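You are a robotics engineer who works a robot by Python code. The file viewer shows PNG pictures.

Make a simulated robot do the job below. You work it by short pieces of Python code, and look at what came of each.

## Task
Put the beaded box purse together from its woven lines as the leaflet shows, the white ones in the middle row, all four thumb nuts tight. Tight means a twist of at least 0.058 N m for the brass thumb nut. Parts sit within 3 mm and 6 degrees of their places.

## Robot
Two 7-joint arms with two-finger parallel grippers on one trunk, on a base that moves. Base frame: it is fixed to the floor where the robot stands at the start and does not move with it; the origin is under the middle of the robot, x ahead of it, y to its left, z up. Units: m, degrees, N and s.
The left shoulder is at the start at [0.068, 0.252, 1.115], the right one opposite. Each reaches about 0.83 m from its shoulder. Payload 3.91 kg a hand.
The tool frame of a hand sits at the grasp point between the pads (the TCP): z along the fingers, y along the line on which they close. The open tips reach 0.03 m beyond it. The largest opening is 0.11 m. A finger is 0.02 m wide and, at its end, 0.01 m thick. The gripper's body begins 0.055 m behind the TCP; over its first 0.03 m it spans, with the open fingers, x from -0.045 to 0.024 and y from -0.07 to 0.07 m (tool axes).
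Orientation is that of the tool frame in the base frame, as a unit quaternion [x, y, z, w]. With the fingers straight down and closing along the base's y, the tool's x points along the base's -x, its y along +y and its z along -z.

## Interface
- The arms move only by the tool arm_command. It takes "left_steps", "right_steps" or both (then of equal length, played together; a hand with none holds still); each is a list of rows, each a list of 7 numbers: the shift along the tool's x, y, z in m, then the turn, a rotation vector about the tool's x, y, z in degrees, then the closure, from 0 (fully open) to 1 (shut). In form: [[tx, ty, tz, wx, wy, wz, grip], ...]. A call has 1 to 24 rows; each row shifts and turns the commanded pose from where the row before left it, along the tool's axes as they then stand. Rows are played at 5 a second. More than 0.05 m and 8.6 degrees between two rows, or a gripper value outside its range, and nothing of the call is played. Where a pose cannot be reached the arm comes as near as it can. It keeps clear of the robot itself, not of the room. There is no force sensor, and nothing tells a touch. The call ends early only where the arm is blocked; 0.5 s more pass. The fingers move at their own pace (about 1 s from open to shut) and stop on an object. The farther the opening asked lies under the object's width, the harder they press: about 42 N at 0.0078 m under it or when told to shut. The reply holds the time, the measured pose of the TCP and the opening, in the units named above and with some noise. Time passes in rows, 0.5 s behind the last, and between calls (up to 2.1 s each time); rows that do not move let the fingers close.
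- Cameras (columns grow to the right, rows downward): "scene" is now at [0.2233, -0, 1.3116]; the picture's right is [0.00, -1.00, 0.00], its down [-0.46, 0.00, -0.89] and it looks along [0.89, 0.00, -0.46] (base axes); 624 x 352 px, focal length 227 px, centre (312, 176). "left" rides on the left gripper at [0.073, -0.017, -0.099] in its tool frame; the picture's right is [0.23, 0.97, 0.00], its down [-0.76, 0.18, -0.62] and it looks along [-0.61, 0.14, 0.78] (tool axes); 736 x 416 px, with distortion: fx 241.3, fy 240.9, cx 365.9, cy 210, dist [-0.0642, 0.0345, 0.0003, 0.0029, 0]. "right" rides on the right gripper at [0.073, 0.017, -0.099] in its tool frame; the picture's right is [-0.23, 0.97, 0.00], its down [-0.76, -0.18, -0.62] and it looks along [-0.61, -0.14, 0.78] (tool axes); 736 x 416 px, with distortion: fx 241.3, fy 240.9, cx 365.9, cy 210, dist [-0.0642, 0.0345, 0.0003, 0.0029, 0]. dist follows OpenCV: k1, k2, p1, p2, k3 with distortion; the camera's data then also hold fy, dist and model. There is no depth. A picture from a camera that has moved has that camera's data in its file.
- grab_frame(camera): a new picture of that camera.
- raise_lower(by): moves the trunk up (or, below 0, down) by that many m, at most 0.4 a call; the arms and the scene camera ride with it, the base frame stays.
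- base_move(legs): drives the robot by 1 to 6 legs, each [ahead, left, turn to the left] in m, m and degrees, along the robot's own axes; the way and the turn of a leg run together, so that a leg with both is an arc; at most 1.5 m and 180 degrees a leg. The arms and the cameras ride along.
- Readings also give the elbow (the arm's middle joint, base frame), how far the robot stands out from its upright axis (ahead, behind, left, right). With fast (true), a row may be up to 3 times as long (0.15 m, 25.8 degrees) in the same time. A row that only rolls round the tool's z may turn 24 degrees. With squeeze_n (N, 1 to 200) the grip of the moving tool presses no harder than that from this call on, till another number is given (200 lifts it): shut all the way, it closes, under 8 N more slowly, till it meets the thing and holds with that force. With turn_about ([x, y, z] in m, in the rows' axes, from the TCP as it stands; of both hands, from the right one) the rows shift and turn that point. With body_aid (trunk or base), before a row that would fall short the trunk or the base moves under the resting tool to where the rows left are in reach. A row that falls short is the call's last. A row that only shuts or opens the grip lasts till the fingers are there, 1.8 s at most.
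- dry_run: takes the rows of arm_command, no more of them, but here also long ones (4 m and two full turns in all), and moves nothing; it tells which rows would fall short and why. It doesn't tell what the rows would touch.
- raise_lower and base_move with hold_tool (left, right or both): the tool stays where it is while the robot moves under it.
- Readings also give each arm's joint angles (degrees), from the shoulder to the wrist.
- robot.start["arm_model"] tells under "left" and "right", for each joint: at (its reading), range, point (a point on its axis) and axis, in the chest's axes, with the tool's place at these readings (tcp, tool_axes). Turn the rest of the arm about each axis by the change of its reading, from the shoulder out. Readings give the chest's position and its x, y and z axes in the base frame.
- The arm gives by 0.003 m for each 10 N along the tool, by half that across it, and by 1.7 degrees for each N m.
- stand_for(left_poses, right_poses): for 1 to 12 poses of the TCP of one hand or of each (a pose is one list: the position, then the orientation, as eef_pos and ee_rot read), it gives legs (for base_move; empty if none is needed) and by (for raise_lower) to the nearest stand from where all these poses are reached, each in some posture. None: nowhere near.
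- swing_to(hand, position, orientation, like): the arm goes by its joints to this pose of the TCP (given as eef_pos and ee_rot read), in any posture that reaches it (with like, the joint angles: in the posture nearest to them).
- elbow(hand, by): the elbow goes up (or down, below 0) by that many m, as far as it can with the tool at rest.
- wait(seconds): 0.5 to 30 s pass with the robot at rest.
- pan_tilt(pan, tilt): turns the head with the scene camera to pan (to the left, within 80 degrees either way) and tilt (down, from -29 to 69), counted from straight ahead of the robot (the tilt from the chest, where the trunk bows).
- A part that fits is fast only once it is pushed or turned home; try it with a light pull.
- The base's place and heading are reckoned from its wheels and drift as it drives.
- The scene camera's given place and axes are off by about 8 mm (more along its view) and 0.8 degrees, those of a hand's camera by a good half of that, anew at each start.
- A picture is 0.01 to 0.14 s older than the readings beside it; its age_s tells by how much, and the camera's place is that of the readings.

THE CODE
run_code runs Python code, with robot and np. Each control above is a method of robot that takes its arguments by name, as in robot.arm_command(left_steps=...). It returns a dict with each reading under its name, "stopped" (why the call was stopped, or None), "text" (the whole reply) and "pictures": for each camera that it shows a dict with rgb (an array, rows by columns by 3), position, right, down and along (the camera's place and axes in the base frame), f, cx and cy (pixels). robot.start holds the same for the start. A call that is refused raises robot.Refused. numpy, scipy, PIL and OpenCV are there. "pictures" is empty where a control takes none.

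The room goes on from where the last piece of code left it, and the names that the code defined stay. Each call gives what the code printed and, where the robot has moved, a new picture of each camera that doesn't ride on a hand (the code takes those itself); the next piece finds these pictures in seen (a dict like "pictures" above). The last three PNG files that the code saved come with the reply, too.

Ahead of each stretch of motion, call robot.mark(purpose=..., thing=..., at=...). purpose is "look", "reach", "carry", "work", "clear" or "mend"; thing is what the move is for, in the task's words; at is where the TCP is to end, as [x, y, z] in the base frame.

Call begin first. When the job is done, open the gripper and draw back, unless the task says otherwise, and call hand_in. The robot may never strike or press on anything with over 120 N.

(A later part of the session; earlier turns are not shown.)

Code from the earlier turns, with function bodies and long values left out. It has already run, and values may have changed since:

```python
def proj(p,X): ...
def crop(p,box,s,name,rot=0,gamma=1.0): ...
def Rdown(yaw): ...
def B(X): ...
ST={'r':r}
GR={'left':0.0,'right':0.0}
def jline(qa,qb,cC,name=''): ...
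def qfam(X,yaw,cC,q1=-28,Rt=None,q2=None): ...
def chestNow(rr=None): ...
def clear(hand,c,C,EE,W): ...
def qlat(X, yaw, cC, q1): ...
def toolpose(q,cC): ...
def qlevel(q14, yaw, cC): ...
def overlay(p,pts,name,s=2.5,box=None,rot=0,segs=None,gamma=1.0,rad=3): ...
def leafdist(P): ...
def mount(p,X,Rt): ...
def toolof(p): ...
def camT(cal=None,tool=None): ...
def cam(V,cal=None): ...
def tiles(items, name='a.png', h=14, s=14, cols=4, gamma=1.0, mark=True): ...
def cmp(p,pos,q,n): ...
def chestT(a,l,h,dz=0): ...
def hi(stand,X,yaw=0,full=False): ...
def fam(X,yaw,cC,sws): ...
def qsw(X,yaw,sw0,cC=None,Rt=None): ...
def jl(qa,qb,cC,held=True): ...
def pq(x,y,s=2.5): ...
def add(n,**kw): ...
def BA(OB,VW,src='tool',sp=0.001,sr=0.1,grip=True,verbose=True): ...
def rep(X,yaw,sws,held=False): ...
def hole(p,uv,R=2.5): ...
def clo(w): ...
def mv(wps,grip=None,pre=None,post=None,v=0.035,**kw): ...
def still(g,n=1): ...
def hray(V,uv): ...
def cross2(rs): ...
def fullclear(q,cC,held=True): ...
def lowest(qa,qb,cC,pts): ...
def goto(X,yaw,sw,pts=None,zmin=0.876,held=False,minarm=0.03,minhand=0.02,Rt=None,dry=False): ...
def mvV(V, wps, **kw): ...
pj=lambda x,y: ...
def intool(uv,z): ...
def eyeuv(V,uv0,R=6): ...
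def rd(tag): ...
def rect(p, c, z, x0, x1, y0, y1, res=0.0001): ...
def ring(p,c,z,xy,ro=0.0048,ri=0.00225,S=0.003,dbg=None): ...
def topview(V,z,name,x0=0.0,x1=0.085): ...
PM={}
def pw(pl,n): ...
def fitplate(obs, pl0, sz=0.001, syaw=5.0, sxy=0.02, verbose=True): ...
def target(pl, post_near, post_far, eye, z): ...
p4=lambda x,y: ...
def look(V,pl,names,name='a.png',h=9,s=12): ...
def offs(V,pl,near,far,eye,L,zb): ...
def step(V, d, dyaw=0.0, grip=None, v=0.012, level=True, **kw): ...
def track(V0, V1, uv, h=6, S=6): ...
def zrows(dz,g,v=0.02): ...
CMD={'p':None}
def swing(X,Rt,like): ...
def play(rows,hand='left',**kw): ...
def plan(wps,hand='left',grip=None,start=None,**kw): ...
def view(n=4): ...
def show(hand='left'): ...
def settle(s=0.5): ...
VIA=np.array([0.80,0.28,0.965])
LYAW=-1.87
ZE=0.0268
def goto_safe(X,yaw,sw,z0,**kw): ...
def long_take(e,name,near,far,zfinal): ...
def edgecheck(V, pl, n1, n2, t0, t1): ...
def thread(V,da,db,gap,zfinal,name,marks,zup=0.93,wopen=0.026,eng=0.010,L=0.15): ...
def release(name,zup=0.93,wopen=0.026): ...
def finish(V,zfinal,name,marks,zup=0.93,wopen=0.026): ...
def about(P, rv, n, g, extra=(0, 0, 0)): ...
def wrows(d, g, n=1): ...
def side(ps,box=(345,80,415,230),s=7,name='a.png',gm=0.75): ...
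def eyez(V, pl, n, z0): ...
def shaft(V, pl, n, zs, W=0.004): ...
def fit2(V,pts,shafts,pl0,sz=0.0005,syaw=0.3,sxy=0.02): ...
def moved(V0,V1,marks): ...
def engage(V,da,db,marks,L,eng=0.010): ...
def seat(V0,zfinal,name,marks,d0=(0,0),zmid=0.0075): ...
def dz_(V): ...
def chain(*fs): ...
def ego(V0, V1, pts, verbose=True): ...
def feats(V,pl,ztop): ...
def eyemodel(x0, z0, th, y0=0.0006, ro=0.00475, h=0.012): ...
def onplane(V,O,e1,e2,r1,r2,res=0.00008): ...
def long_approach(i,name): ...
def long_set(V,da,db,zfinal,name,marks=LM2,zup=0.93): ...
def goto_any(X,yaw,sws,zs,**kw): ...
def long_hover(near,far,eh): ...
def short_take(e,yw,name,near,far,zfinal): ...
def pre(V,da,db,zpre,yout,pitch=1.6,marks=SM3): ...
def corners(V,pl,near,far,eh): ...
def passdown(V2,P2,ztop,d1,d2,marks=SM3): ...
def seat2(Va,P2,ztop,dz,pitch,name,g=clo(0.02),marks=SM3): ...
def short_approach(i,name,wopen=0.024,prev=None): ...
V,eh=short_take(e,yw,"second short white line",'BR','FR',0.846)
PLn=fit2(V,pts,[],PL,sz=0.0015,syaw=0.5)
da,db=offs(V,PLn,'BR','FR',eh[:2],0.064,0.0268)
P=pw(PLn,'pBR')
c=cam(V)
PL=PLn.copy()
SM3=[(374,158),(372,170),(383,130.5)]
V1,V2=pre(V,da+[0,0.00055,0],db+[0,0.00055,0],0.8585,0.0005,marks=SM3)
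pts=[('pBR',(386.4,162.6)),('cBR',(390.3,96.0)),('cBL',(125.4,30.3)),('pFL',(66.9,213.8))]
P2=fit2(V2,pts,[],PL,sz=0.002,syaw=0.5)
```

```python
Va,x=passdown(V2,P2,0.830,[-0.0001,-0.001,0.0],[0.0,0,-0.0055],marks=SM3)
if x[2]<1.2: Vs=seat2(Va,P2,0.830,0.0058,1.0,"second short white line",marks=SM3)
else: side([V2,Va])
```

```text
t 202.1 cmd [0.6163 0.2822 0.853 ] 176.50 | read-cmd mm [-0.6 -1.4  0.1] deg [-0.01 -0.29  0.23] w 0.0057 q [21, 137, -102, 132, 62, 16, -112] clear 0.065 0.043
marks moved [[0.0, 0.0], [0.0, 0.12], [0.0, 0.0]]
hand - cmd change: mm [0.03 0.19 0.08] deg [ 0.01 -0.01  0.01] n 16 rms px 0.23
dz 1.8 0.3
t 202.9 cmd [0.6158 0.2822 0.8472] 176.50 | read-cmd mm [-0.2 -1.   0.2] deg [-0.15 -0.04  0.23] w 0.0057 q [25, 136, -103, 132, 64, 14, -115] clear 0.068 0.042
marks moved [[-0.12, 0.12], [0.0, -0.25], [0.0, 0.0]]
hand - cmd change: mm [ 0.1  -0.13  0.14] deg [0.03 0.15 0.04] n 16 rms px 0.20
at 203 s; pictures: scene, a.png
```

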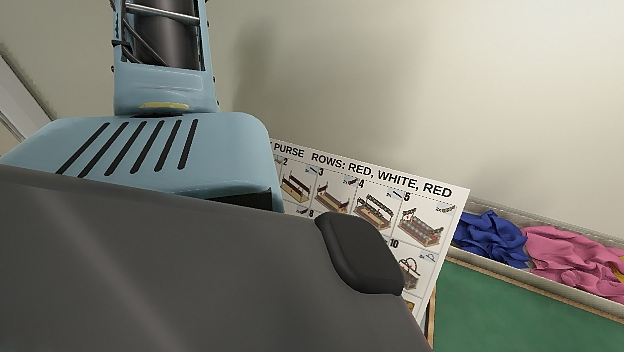

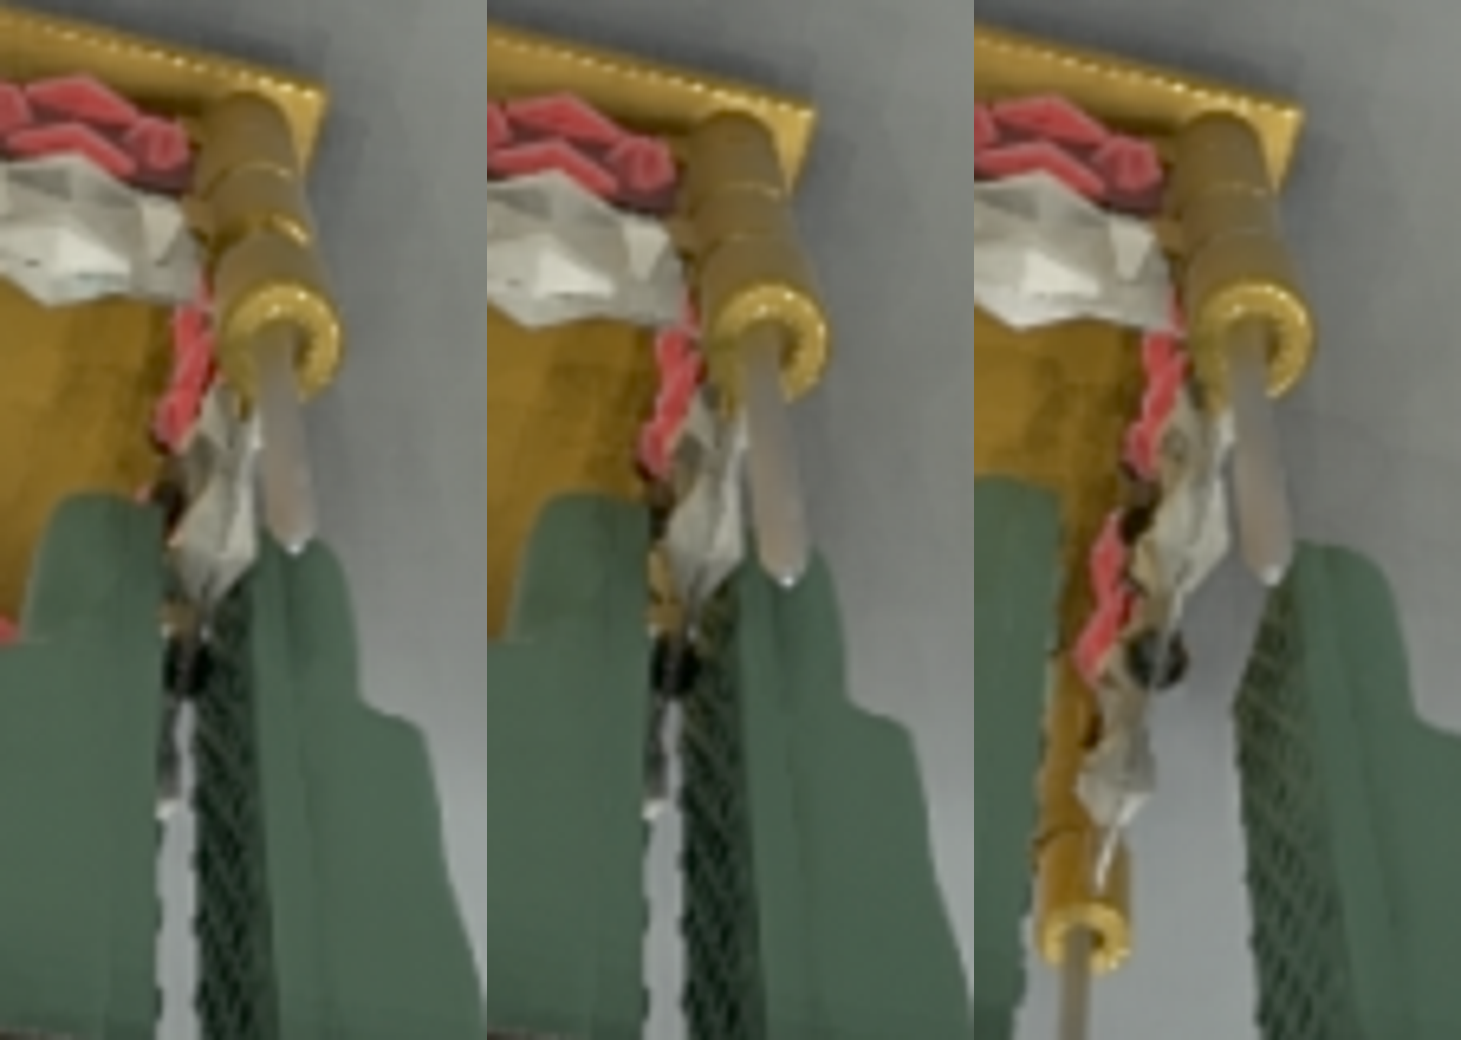

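```python
X=np.array([0.622,0.284,0.925])
robot.mark(purpose="clear",thing="second short white line",at=list(B(X)))
g=clo(0.026)
rows=plan([(CMD['p'][0]+[0,0,0.05],Rdown(176.5)),(X,Rdown(170))],grip=g,v=0.035,blend=0.01)
play(rows);show()
Vg=view(6)
overlay(Vg,[proj(cam(Vg),pw(P2,n))[0] for n in PM if n[0] in 'p'],'b.png',box=(60,0,480,260),s=3.5)
for sw in (85,88,92): goto(VIA,70,sw,dry=True,zmin=0.877)
```

```text
t 204.8 cmd [0.622 0.284 0.925] 170.00 | read-cmd mm [-0.1  0.2 -1. ] deg [0.11 0.02 0.17] w 0.026 q [5, 146, -103, 133, 61, 35, -116] clear 0.093 0.062
swing [29, 144, -82, 103, -7, 42, -137] [ 0.076  0.043  0.92   8.034 68.018] lowest 0.887 OK
swing [28, 144, -82, 103, -6, 42, -137] [ 0.076  0.043  0.92   7.797 66.899] lowest 0.888 OK
swing [28, 144, -82, 103, -6, 42, -137] [ 0.076  0.043  0.92   7.797 66.899] lowest 0.888 OK
at 205 s; pictures: scene, b.png
```

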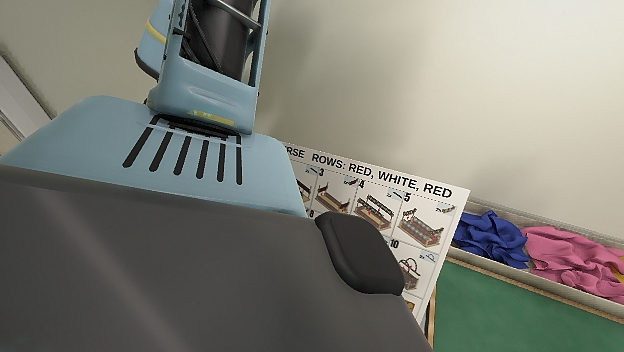

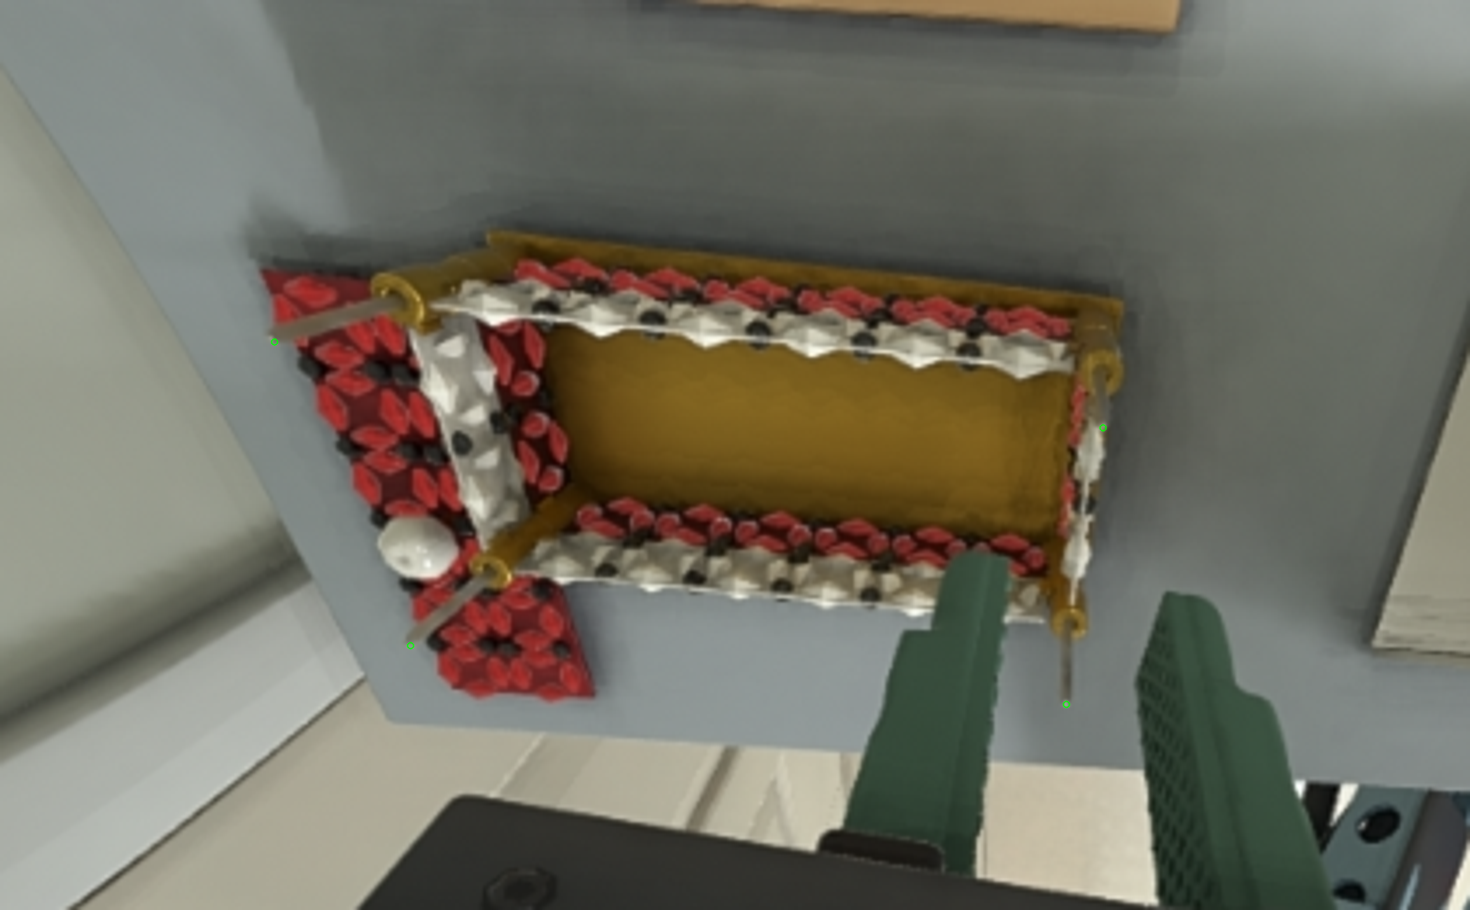

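```python
PL=np.array([0.6212,0.3572,0.7835,-3.35])
print([eyez(Vg,P2,n,0.831) for n in ['BR','FR','FL','BL']])
V,e=long_approach(4,"third long red line")
```

```text
[(np.float64(0.8299), array([ 0.11, -0.64]), array([4.9, 2.2])), (np.float64(0.8308), array([ 0.03, -0.69]), array([4.72, 2.02])), (np.float64(0.8326), array([0.9 , 0.64]), array([5.28, 1.95])), (np.float64(0.833), array([0.95, 0.27]), array([5.23, 2.1 ]))]
swing [29, 144, -82, 103, -7, 42, -137] [ 0.076  0.043  0.92   8.034 68.018] lowest 0.887 OK
t 210.7 cmd [ 0.8583 -0.1212  0.868 ] -1.87 | read-cmd mm [-1.3 -0.5 -0.5] deg [-0.02  0.11  0.38] w 0.026 q [-12, 134, -1, 98, -52, 43, -123] clear 0.071 0.048
eye [ 787.0608 -119.1454    4.5449    2.052 ] expected [ 785.8 -118.8]
   down cl 0.056 lim 14 sw 60 [-19, 133, 0, 96, -53, 38, -123] [0.73 0.04 1.24]
at 211 s; pictures: scene, a.png
```

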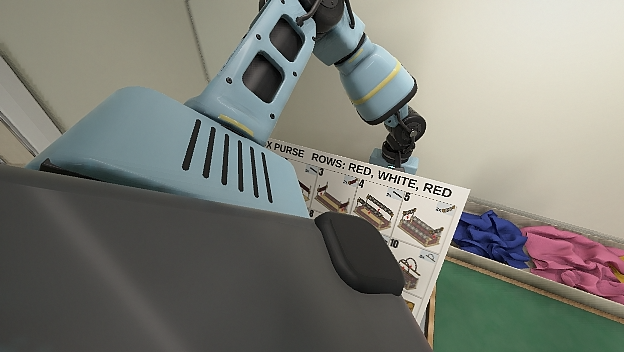

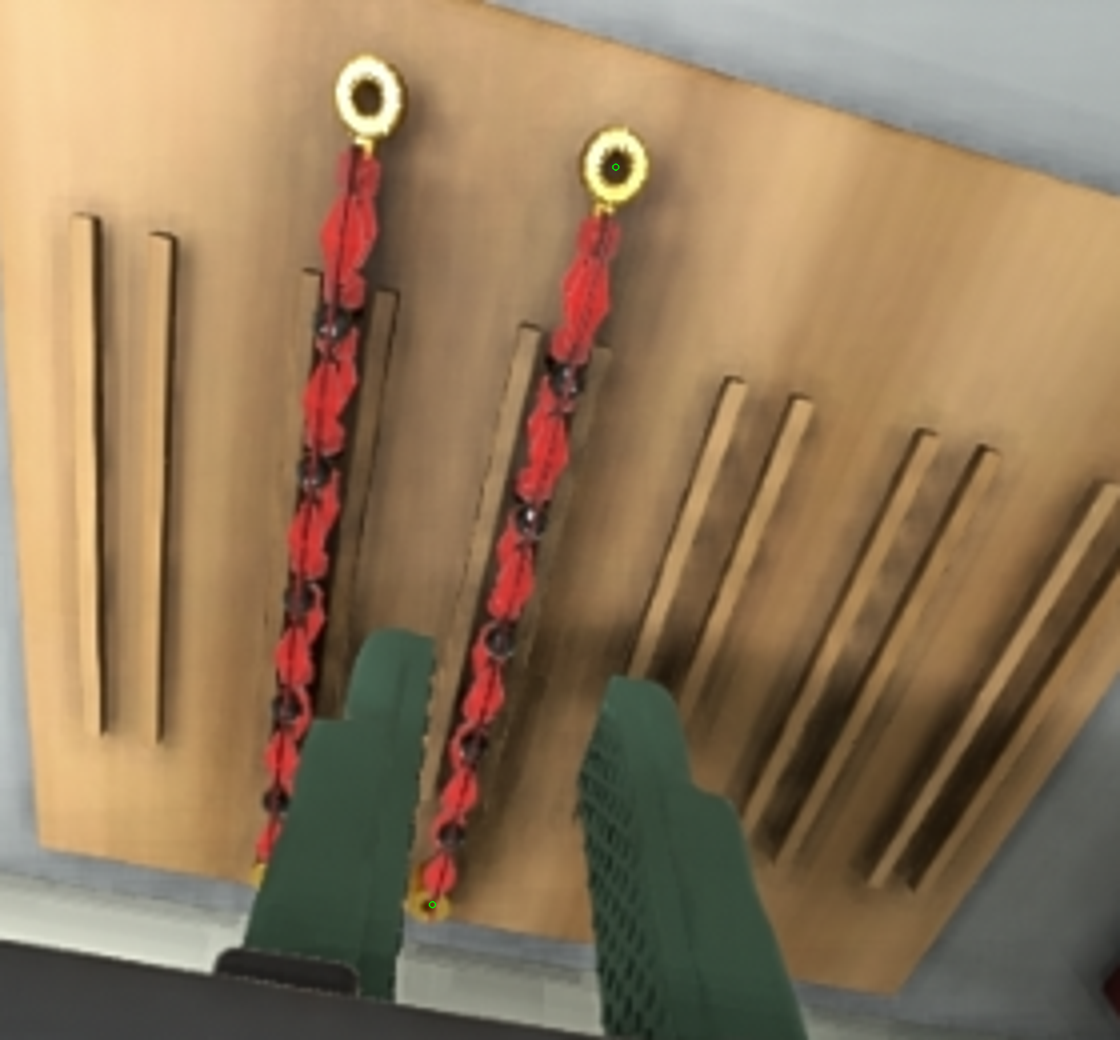

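```python
def long_take(e,name,near,far,zfinal):
    c=np.array([e[0],e[1],0.8238])-Rdown(LYAW)@[0.0725,0.0005,0]
    play(plan([(c,Rdown(LYAW))],v=0.018)+still(GR['left']),squeeze_n=200)
    play(still(1.0),squeeze_n=25);show()
    if not 0.004<ST['r']['left_width']<0.009: raise RuntimeError('width')
    V=view();eh=ring(V,camT(),ZE,(0.0725,0.0005));print('in hand',eh*1000)
    if abs(eh[1]-0.0005)>0.0012 or abs(eh[0]-0.0725)>0.003: crop(V,(180,0,560,300),4,'a.png');raise RuntimeError('in hand')
    Xt,yw=target(PL,near,far,eh[:2],0.9115)
    robot.mark(purpose="carry",thing=name+", onto its two posts",at=list(B([Xt[0],Xt[1],zfinal])))
    X0=np.array([0.81,0.29,0.965]);Xe=Xt+[0,0,0.012]
    wps=[(c+[0,0,0.045],Rdown(LYAW)),(c+[-0.012,0.015,0.105],Rdown(LYAW+3)),([0.835,0.12,0.94],Rdown(28)),(X0,Rdown(70))]
    wps+=[(X0+(Xe-X0)*t+[0,0,0.008*np.sin(np.pi*t)],Rdown(70+(yw-70)*t)) for t in (0.25,0.5,0.75,1.0)]
    rows=plan(wps,v=0.038,w=8.45,blend=0.02)+[[0,0,0.007,0,0,0,1.0],[0,0,0.005,0,0,0,1.0]]+still(1.0,2)
    # the first call ends clear of the leaflet
    k=len(rows)-24
    for part in (rows[:k],rows[k:]):
        d=robot.dry_run(left_steps=part)
        if 'every row is in reach' not in d['text']: print(d['text']);raise RuntimeError('reach')
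        play(part);show()
    V=view(6);eh=ring(V,camT(),ZE,eh[:2]);print('in hand',eh*1000)
    return V,eh
V,eh=long_take(e,"third long red line",'BL','BR',0.8705)
look(V,PL,['pBL','pFL','pFR','cFL'],'a.png')
overlay(V,[proj(cam(V),pw(PL,n))[0] for n in PM if n[0] in 'pc'],'b.png',box=(200,0,520,280),s=4)
```

```text
t 213.0 cmd [ 0.8595 -0.122   0.8238] -1.87 | read-cmd mm [-0.4 -0.2  1.6] deg [-0.14  0.09  0.05] w 0.0063 q [-19, 133, 1, 96, -53, 39, -122] clear 0.057 0.047
in hand [72.7825  0.2905  4.4072  2.0897]
t 217.1 cmd [0.7839 0.3012 0.9619] 102.64 | read-cmd mm [-0.5 -1.8 -0.4] deg [ 0.16 -0.2  -0.18] w 0.0063 q [41, 143, -85, 104, -23, 43, -95] clear 0.124 0.098
t 222.0 cmd [0.653  0.3576 0.9115] -93.35 | read-cmd mm [ 1.1 -0.9  0.1] deg [ 0.06  0.1  -0.16] w 0.0063 q [20, 139, -108, 116, 40, 33, -2] clear 0.121 0.110
in hand [72.726   0.4334  4.8145  2.1454]
at 222 s; pictures: scene, a.png, b.png
```

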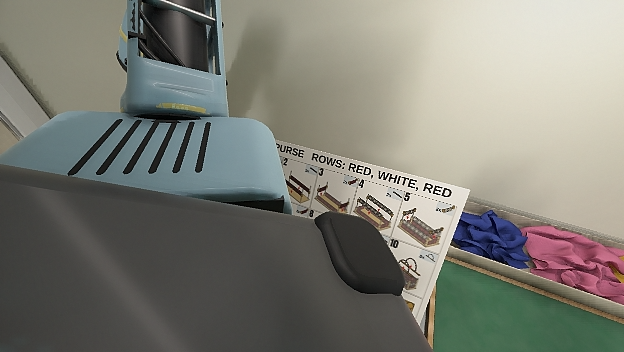

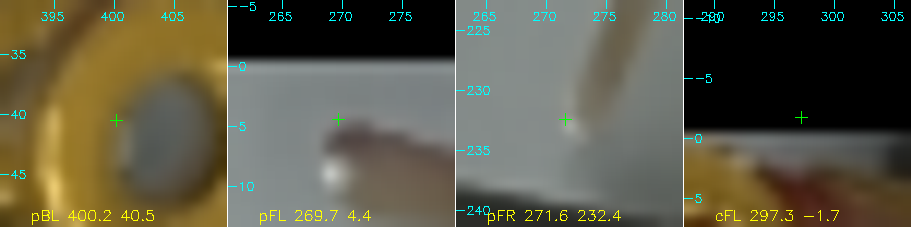

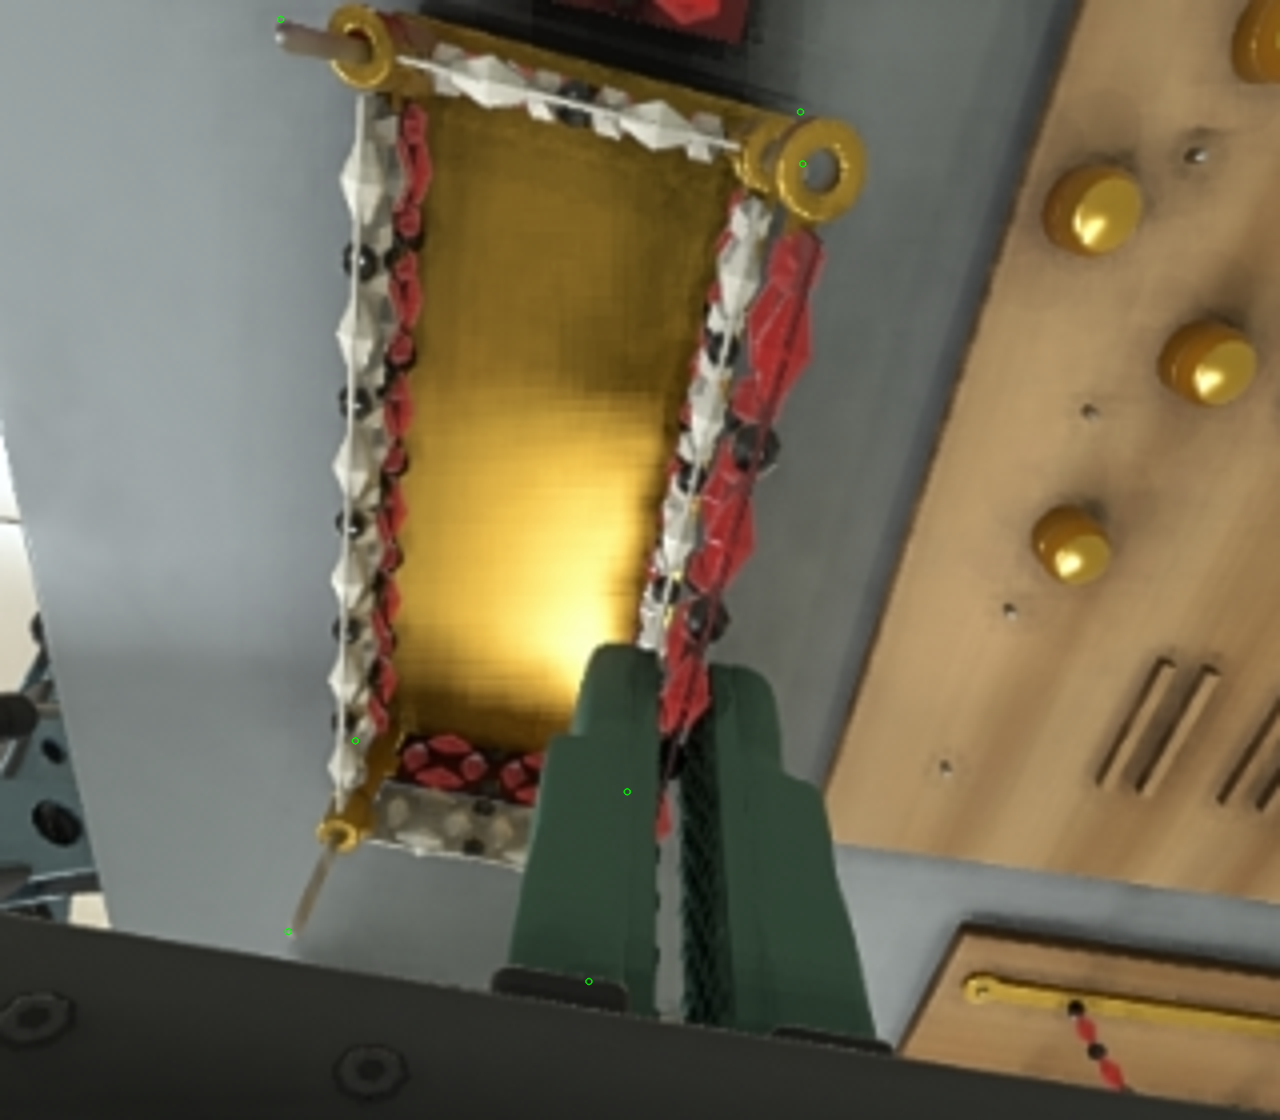

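```python
PLn=fit2(V,[('pBL',(400.0,44.0)),('pFL',(269.3,8.5)),('pFR',(272.0,233.0))],[],PL,sz=0.001,syaw=1.0)
da,db=offs(V,PLn,'BL','BR',eh[:2],0.15,0.039)
PL=PLn.copy()
LM2=[(405,33),(396.5,43),(405,53)]
V1=engage(V,da+[0,0.0003,0],db+[0,0.0003,0],LM2,0.15)
assert abs(dz_(V1))<3.2
play(zrows(CMD['p'][0][2]-0.8735,1.0,0.012));show();V2=view(6);print('dz',dz_(V2));moved(V,V2,LM2)
look(V2,PL,['pBL','pFR','cBL'],'b.png');side([V1,V2],box=(350,10,440,130),s=7)
```

```text
plate [ 0.6213  0.3558  0.7834 -3.3427] sd [0.32 0.23 0.61 0.21] {'pBL': [-0.4, -0.2], 'pFL': [0.8, -0.1], 'pFR': [-0.2, 0.5]}
post - eye (tool mm): near [-1.35 -0.    5.65] far [-1.35  0.02  5.65] tilt [0. 0.]
t 223.5 cmd [0.6532 0.3562 0.8959] -93.34 | read-cmd mm [ 1.9  0.9 -0.6] deg [ 0.06  0.1  -0.07] w 0.0063 q [21, 137, -108, 116, 40, 31, -2] clear 0.114 0.111
marks moved [[-0.25, -0.12], [-0.25, 0.25], [-0.25, -0.12]]
t 224.5 cmd [0.6532 0.3562 0.8735] -93.34 | read-cmd mm [-0.1 -1.9  0.8] deg [ 0.06  0.1  -0.07] w 0.0063 q [23, 134, -108, 116, 42, 28, -3] clear 0.104 0.111
dz 2.0
marks moved [[0.75, -2.25], [-0.62, 0.12], [-0.25, 0.0]]
at 224 s; pictures: scene, b.png, a.png
```

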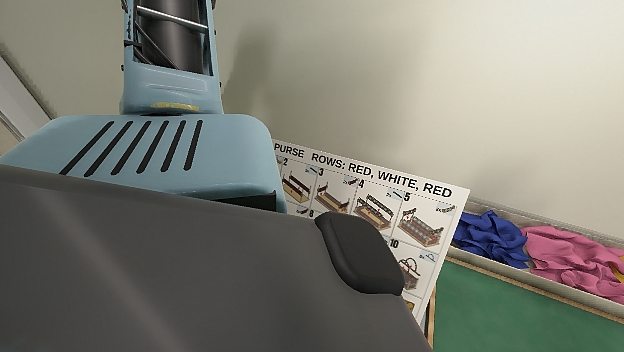

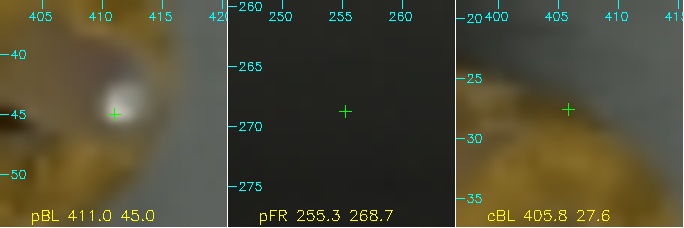

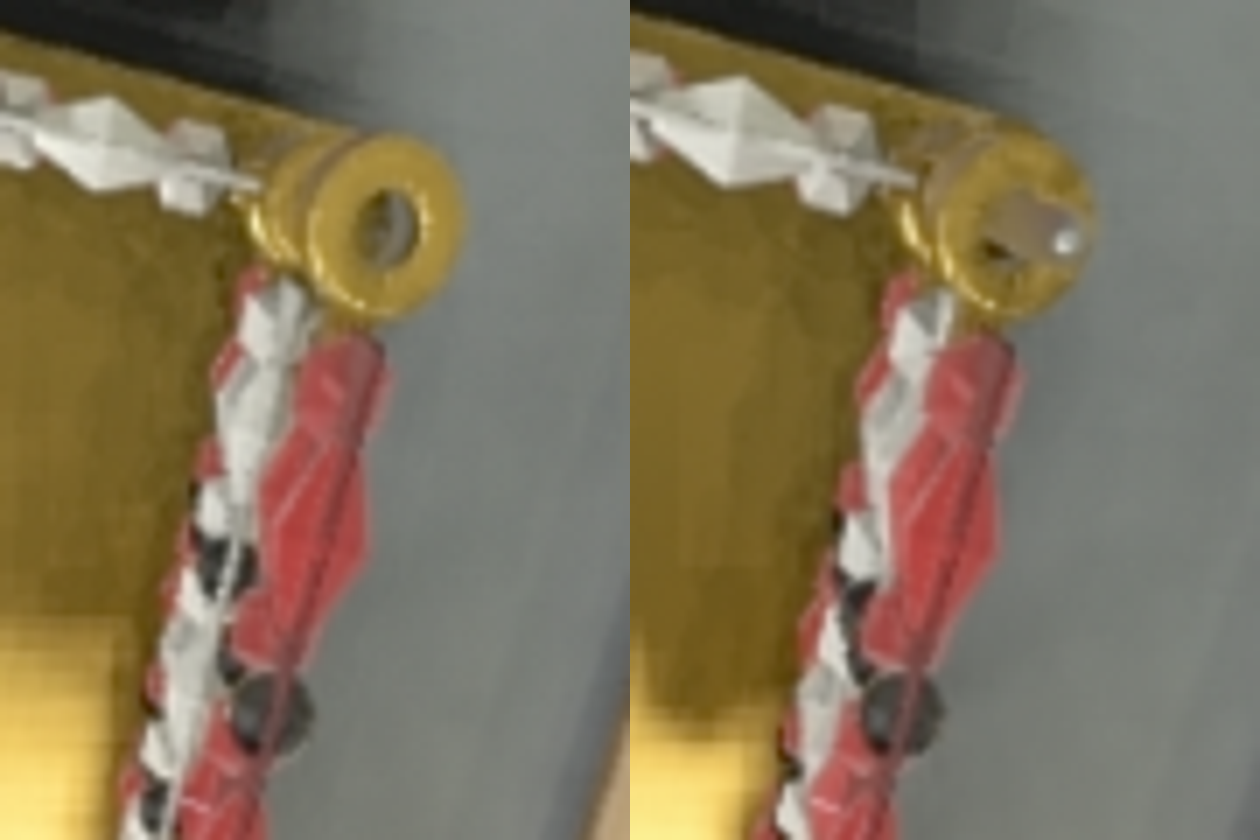

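```python
def long_end(dx,dy,dz,name,zup=0.93,rz=0.):
    play([[dx,dy,dz*0.5,0,0,rz,1.0],[0,0,dz*0.5,0,0,0,1.0]]);show();Va=view(3);print('dz',dz_(Va))
    X=CMD['p'][0].copy();d=X[2]-zup;X[2]=zup
    robot.mark(purpose="clear",thing=name,at=list(B(X)))
    play(still(clo(0.026))+zrows(d,clo(0.026),0.035),squeeze_n=200);show()
    V3=view(6);overlay(V3,[proj(cam(V3),pw(PL,n))[0] for n in PM if n[0]=='p'],'b.png',box=(230,0,560,280),s=4)
    return V3
V3=long_end(0.0004,0.0004,0.0032,"third long red line")
look(V3,PL,['pBL','pFL','pBR','pFR'],'a.png')
```

```text
t 225.2 cmd [0.6536 0.3566 0.8703] -93.34 | read-cmd mm [-0.7  0.4  3.2] deg [ 0.06  0.1  -0.07] w 0.0063 q [23, 134, -108, 116, 42, 28, -4] clear 0.103 0.111
dz 2.2
t 226.6 cmd [0.6536 0.3566 0.93  ] -93.34 | read-cmd mm [1.  0.1 0.2] deg [ 0.06  0.1  -0.17] w 0.0261 q [18, 142, -109, 116, 38, 36, -1] clear 0.131 0.111
at 227 s; pictures: scene, b.png, a.png
```

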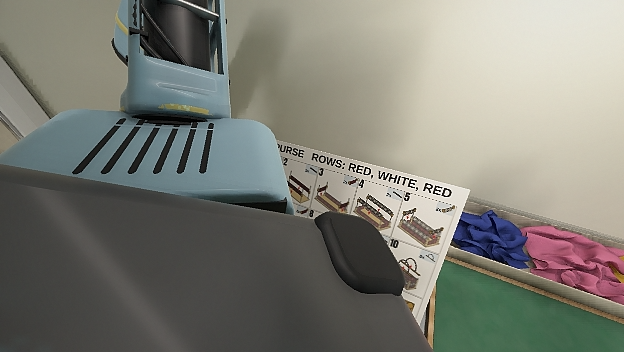

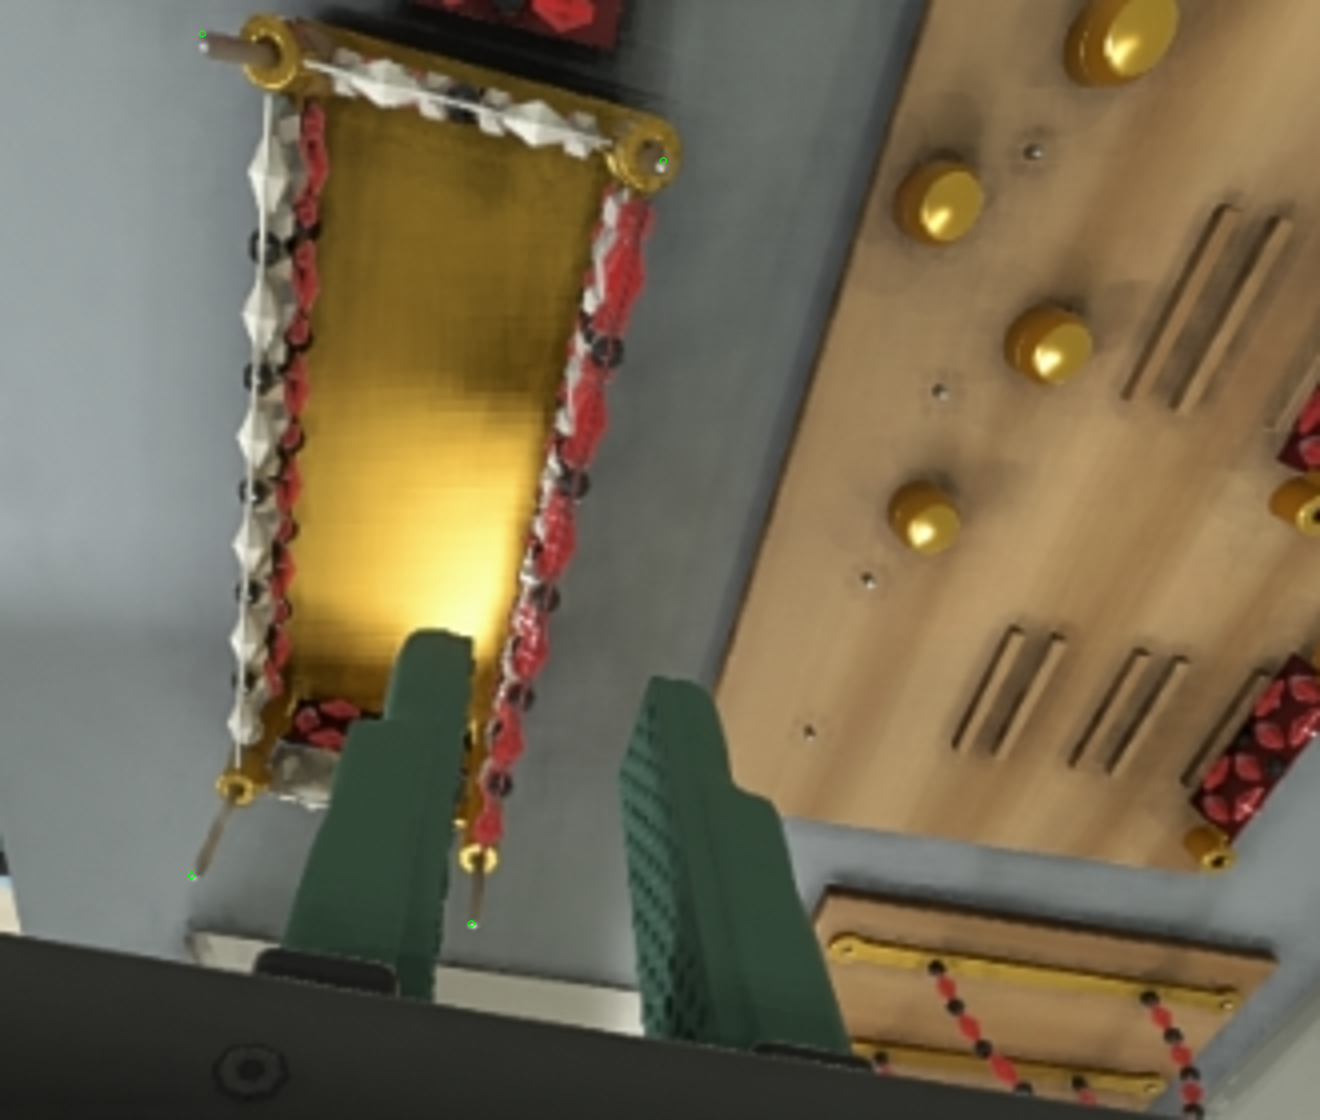

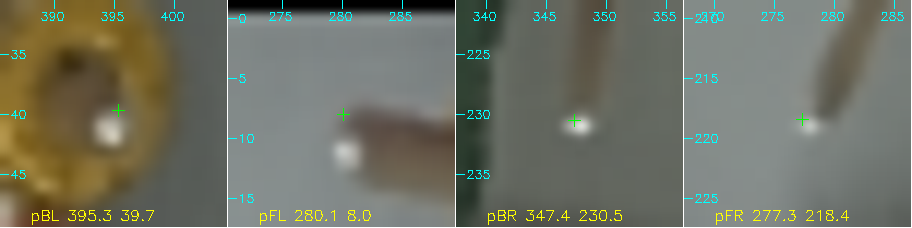

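```python
P6=fit2(V3,[('pBL',(394.8,41.2)),('pFL',(280.3,11.0)),('pBR',(347.6,230.9)),('pFR',(277.8,218.9))],[],PL,sz=0.002,syaw=1.0)
for n in ['BL','BR']:
    P=pw(P6,'p'+n);print(n,eyez(V3,P6,n,P6[2]+0.0592),((ring(V3,cam(V3),P6[2]+0.0592,P[:2])[:2]-P[:2])*1000).round(2))
V3b=V3
V,e=long_approach(5,"last long red line")
```

```text
plate [ 0.6214  0.3548  0.7829 -3.1824] sd [0.25 0.26 0.56 0.17] {'pBL': [-0.1, 0.3], 'pFL': [-0.0, -0.4], 'pBR': [0.0, -0.0], 'pFR': [0.1, 0.1]}
BL (np.float64(0.8437), array([0.16, 0.91]), array([4.97, 2.15])) [0.3  0.88]
BR (np.float64(0.8419), array([-0.06, -0.  ]), array([4.77, 2.07])) [-0.07  0.13]
swing [29, 144, -82, 103, -8, 42, -136] [  0.109   0.067   0.928   4.315 135.801] lowest 0.897 OK
t 233.5 cmd [ 0.8572 -0.1582  0.868 ] -1.87 | read-cmd mm [-2.4  2.1 -1.2] deg [-0.05  0.22 -0.09] w 0.0261 q [-17, 135, 6, 95, -52, 46, -120] clear 0.069 0.049
eye [ 787.0047 -158.7303    4.6258    2.0244] expected [ 784.7 -155.8]
   down cl 0.055 lim 12 sw 58 [-24, 135, 7, 93, -53, 41, -119] [0.74 0.02 1.23]
at 234 s; pictures: scene, a.png
```

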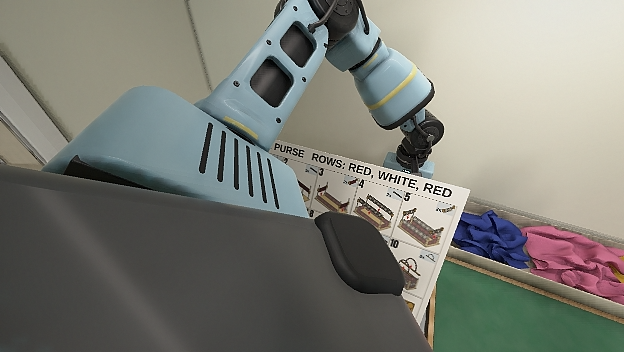

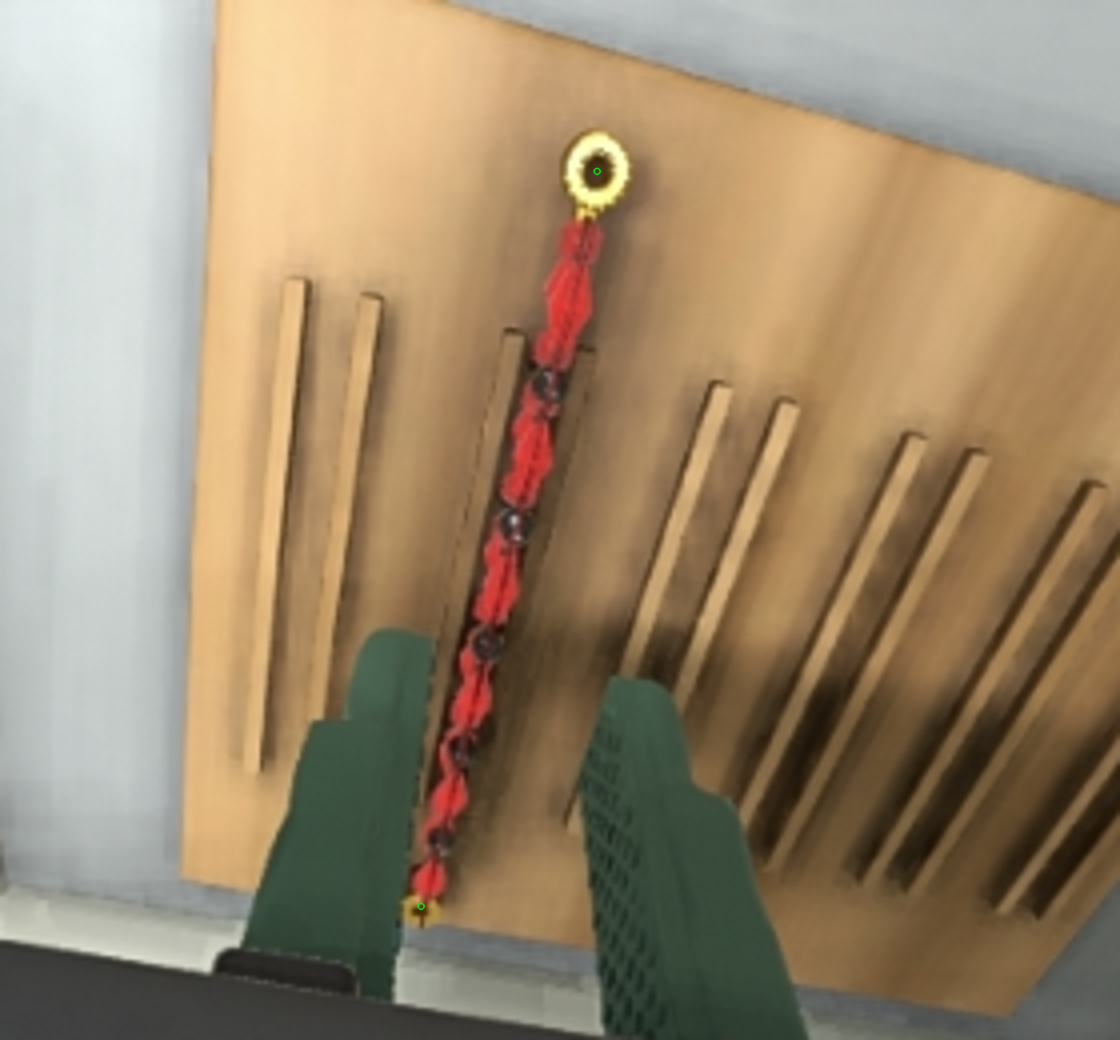

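```python
def long_take(e,name,near,far,zfinal):
    c=np.array([e[0],e[1],0.8238])-Rdown(LYAW)@[0.0725,0.0005,0]
    play(plan([(c,Rdown(LYAW))],v=0.018)+still(GR['left']),squeeze_n=200)
    V=view();e2=ring(V,camT(),ZE,(0.0725,0.0005),S=0.004);print('before closing',e2*1000);dy=float(e2[1]-0.0005)
    play([[0,dy if 0.0006<abs(dy)<0.004 else 0,0,0,0,0,1.0]]+(still(1.0) if 0.0006<abs(dy)<0.004 else []),squeeze_n=25);show();c=CMD['p'][0].copy()
    if not 0.004<ST['r']['left_width']<0.009: raise RuntimeError('width')
    V=view();eh=ring(V,camT(),ZE,(e2[0],0.0005));print('in hand',eh*1000)
    if abs(eh[1]-0.0005)>0.0012 or abs(eh[0]-0.0725)>0.004: crop(V,(180,0,560,300),4,'a.png');raise RuntimeError('in hand')
    Xt,yw=target(PL,near,far,eh[:2],0.9115)
    robot.mark(purpose="carry",thing=name+", onto its two posts",at=list(B([Xt[0],Xt[1],zfinal])))
    X0=np.array([0.81,0.29,0.965]);Xe=Xt+[0,0,0.012]
    wps=[(c+[0,0,0.045],Rdown(LYAW)),(c+[-0.012,0.015,0.105],Rdown(LYAW+3)),([0.835,0.12,0.94],Rdown(28)),(X0,Rdown(70))]
    wps+=[(X0+(Xe-X0)*t+[0,0,0.008*np.sin(np.pi*t)],Rdown(70+(yw-70)*t)) for t in (0.25,0.5,0.75,1.0)]
    rows=plan(wps,v=0.038,w=8.45,blend=0.02)+[[0,0,0.007,0,0,0,1.0],[0,0,0.005,0,0,0,1.0]]+still(1.0,2)
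    k=len(rows)-24
    for part in (rows[:k],rows[k:]):
        d=robot.dry_run(left_steps=part)
        if 'every row is in reach' not in d['text']: print(d['text']);raise RuntimeError('reach')
        play(part);show()
    V=view(6);eh=ring(V,camT(),ZE,eh[:2]);print('in hand',eh*1000)
    return V,eh
V,eh=long_take(e,"last long red line",'FL','FR',0.8705)
look(V,PL,['pFL','pBL','cFL'],'a.png')
overlay(V,[proj(cam(V),pw(PL,n))[0] for n in PM if n[0] in 'pc'],'b.png',box=(300,0,620,280),s=4)
```

```text
before closing [74.4892  1.875   4.5319  2.1094]
t 235.8 cmd [ 0.8595 -0.1602  0.8238] -1.87 | read-cmd mm [ 0.1  1.  -0.1] deg [-0.14  0.09 -0.09] w 0.0083 q [-24, 135, 9, 92, -54, 42, -119] clear 0.057 0.045
in hand [74.3594  0.1004  4.5872  2.0962]
t 240.1 cmd [0.7734 0.3013 0.9619] 102.63 | read-cmd mm [ 0.7 -0.3  1.1] deg [ 0.    0.   -0.01] w 0.0059 q [46, 144, -86, 105, -29, 44, -91] clear 0.124 0.092
t 245.6 cmd [0.5893 0.3583 0.9115] -93.34 | read-cmd mm [0.7 0.1 0.8] deg [ 0.1  -0.06 -0.32] w 0.0059 q [8, 134, -116, 123, 64, 43, -31] clear 0.124 0.108
in hand [74.2929  0.6851  4.9016  2.2089]
at 246 s; pictures: scene, a.png, b.png
```

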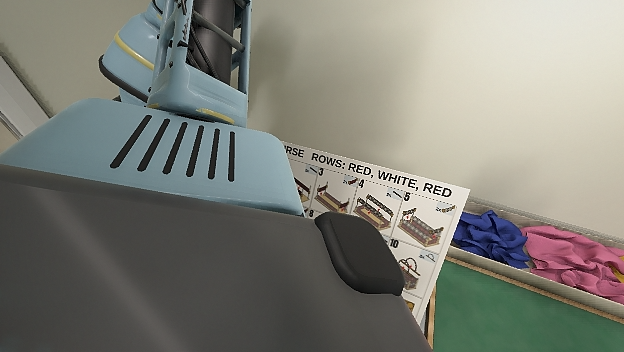

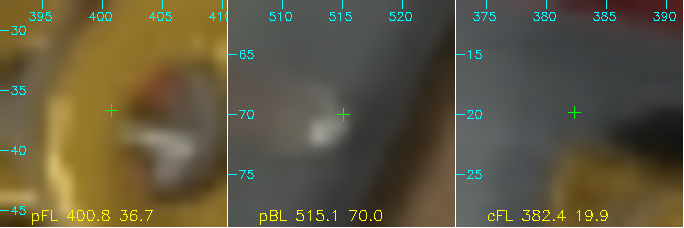

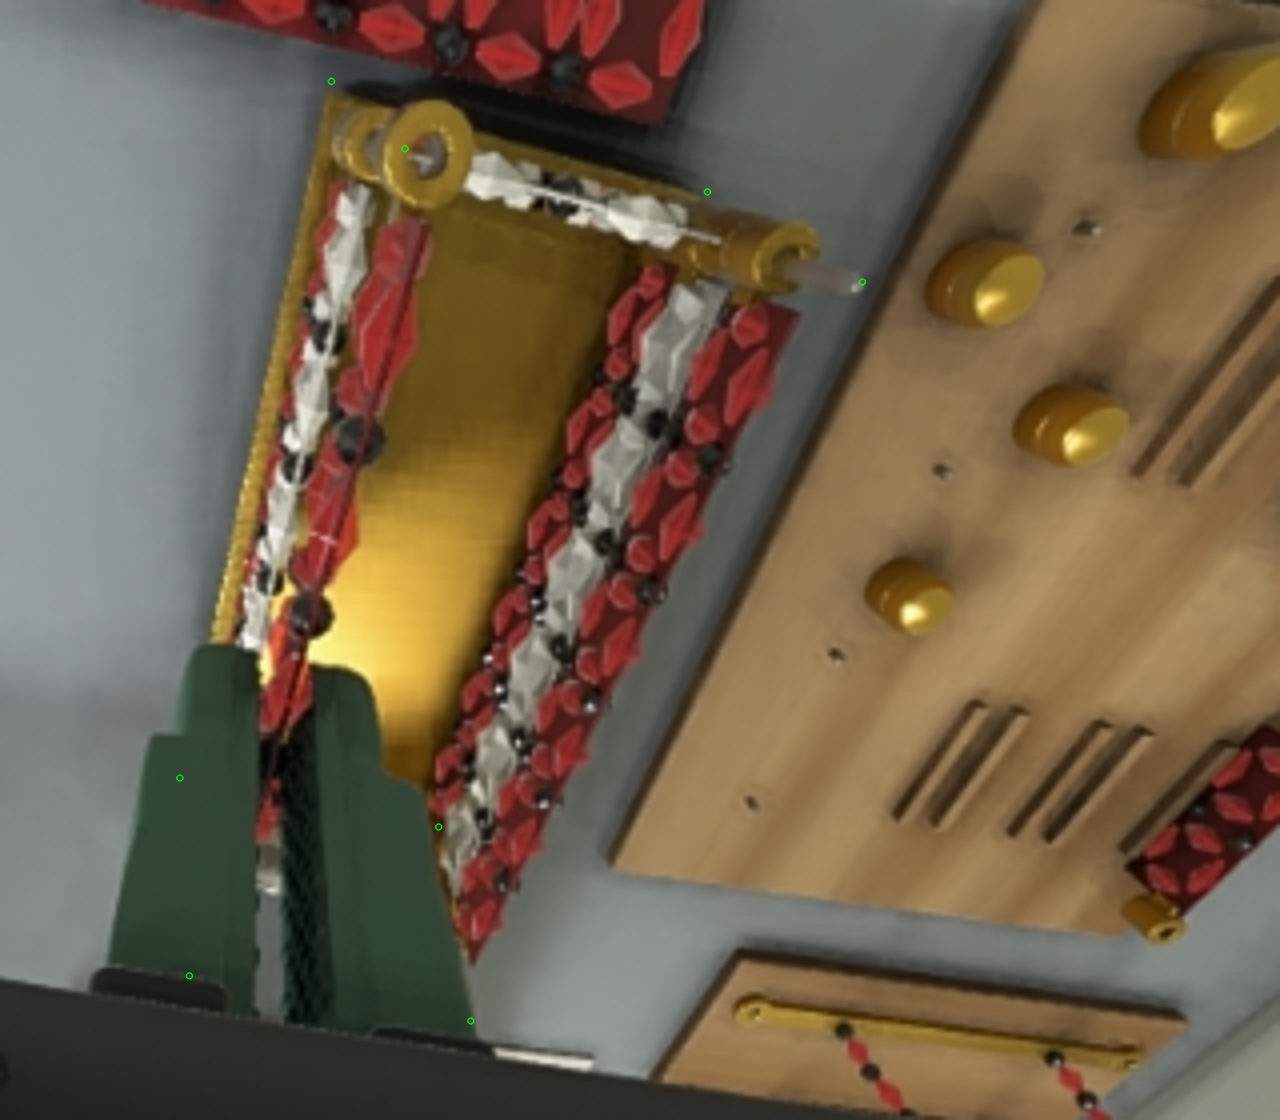

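```python
PLn=fit2(V,[('pBL',(513.7,71.2)),('cFL',(381.2,22.3))],[],PL,sz=0.0007,syaw=0.3)
print(edgecheck(V,PLn,'cFL','cFR',0.12,0.7),edgecheck(V,PLn,'cFL','cBL',0.55,0.8))
da,db=offs(V,PLn,'FL','FR',eh[:2],0.15,0.039)
print(proj(cam(V),pw(PLn,'pFL')))
```

```text
plate [ 0.6211  0.3547  0.7834 -3.1369] sd [0.58 0.33 0.64 0.28] {'pBL': [-0.2, 0.5], 'cFL': [0.3, -0.7]}
[-0.02  0.13  0.11  0.35  0.24] [-0.09 -0.07  0.   -0.02  0.01]
post - eye (tool mm): near [-1.1  -0.94  5.64] far [-1.09 -0.4   5.64] tilt [0. 0.]
[[399.3631  39.2016]]
at 246 s; pictures: none, as the robot has not moved
```

```python
PL=PLn.copy()
LM2=[(406,29.5),(397.5,39),(406,49)]
V1=engage(V,da+[0,-0.0003,0],db+[0,0.0001,0],LM2,0.15)
assert abs(dz_(V1))<3.2
play(zrows(CMD['p'][0][2]-0.8735,1.0,0.012));show();V2=view(6);print('dz',dz_(V2));moved(V,V2,LM2)
look(V2,PL,['pFL','pBL','cFL'],'b.png');side([V1,V2],box=(350,10,440,130),s=7)
print(edgecheck(V2,PL,'cFL','cFR',0.12,0.55))
```

```text
t 247.1 cmd [0.5884 0.3572 0.8959] -92.98 | read-cmd mm [0.4 0.4 0.2] deg [ 0.23 -0.28 -0.01] w 0.0059 q [10, 133, -115, 124, 66, 40, -32] clear 0.118 0.109
marks moved [[0.0, 0.0], [0.0, 0.0], [0.0, 0.0]]
t 248.1 cmd [0.5884 0.3572 0.8735] -92.98 | read-cmd mm [0.4 0.1 0.1] deg [ 0.13 -0.22 -0.01] w 0.0059 q [12, 130, -114, 123, 69, 37, -35] clear 0.109 0.110
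dz 1.7
marks moved [[-2.5, 1.12], [-0.12, -0.25], [0.38, 0.25]]
[-0.56 -0.5  -0.5  -0.4  -0.4 ]
at 248 s; pictures: scene, b.png, a.png
```

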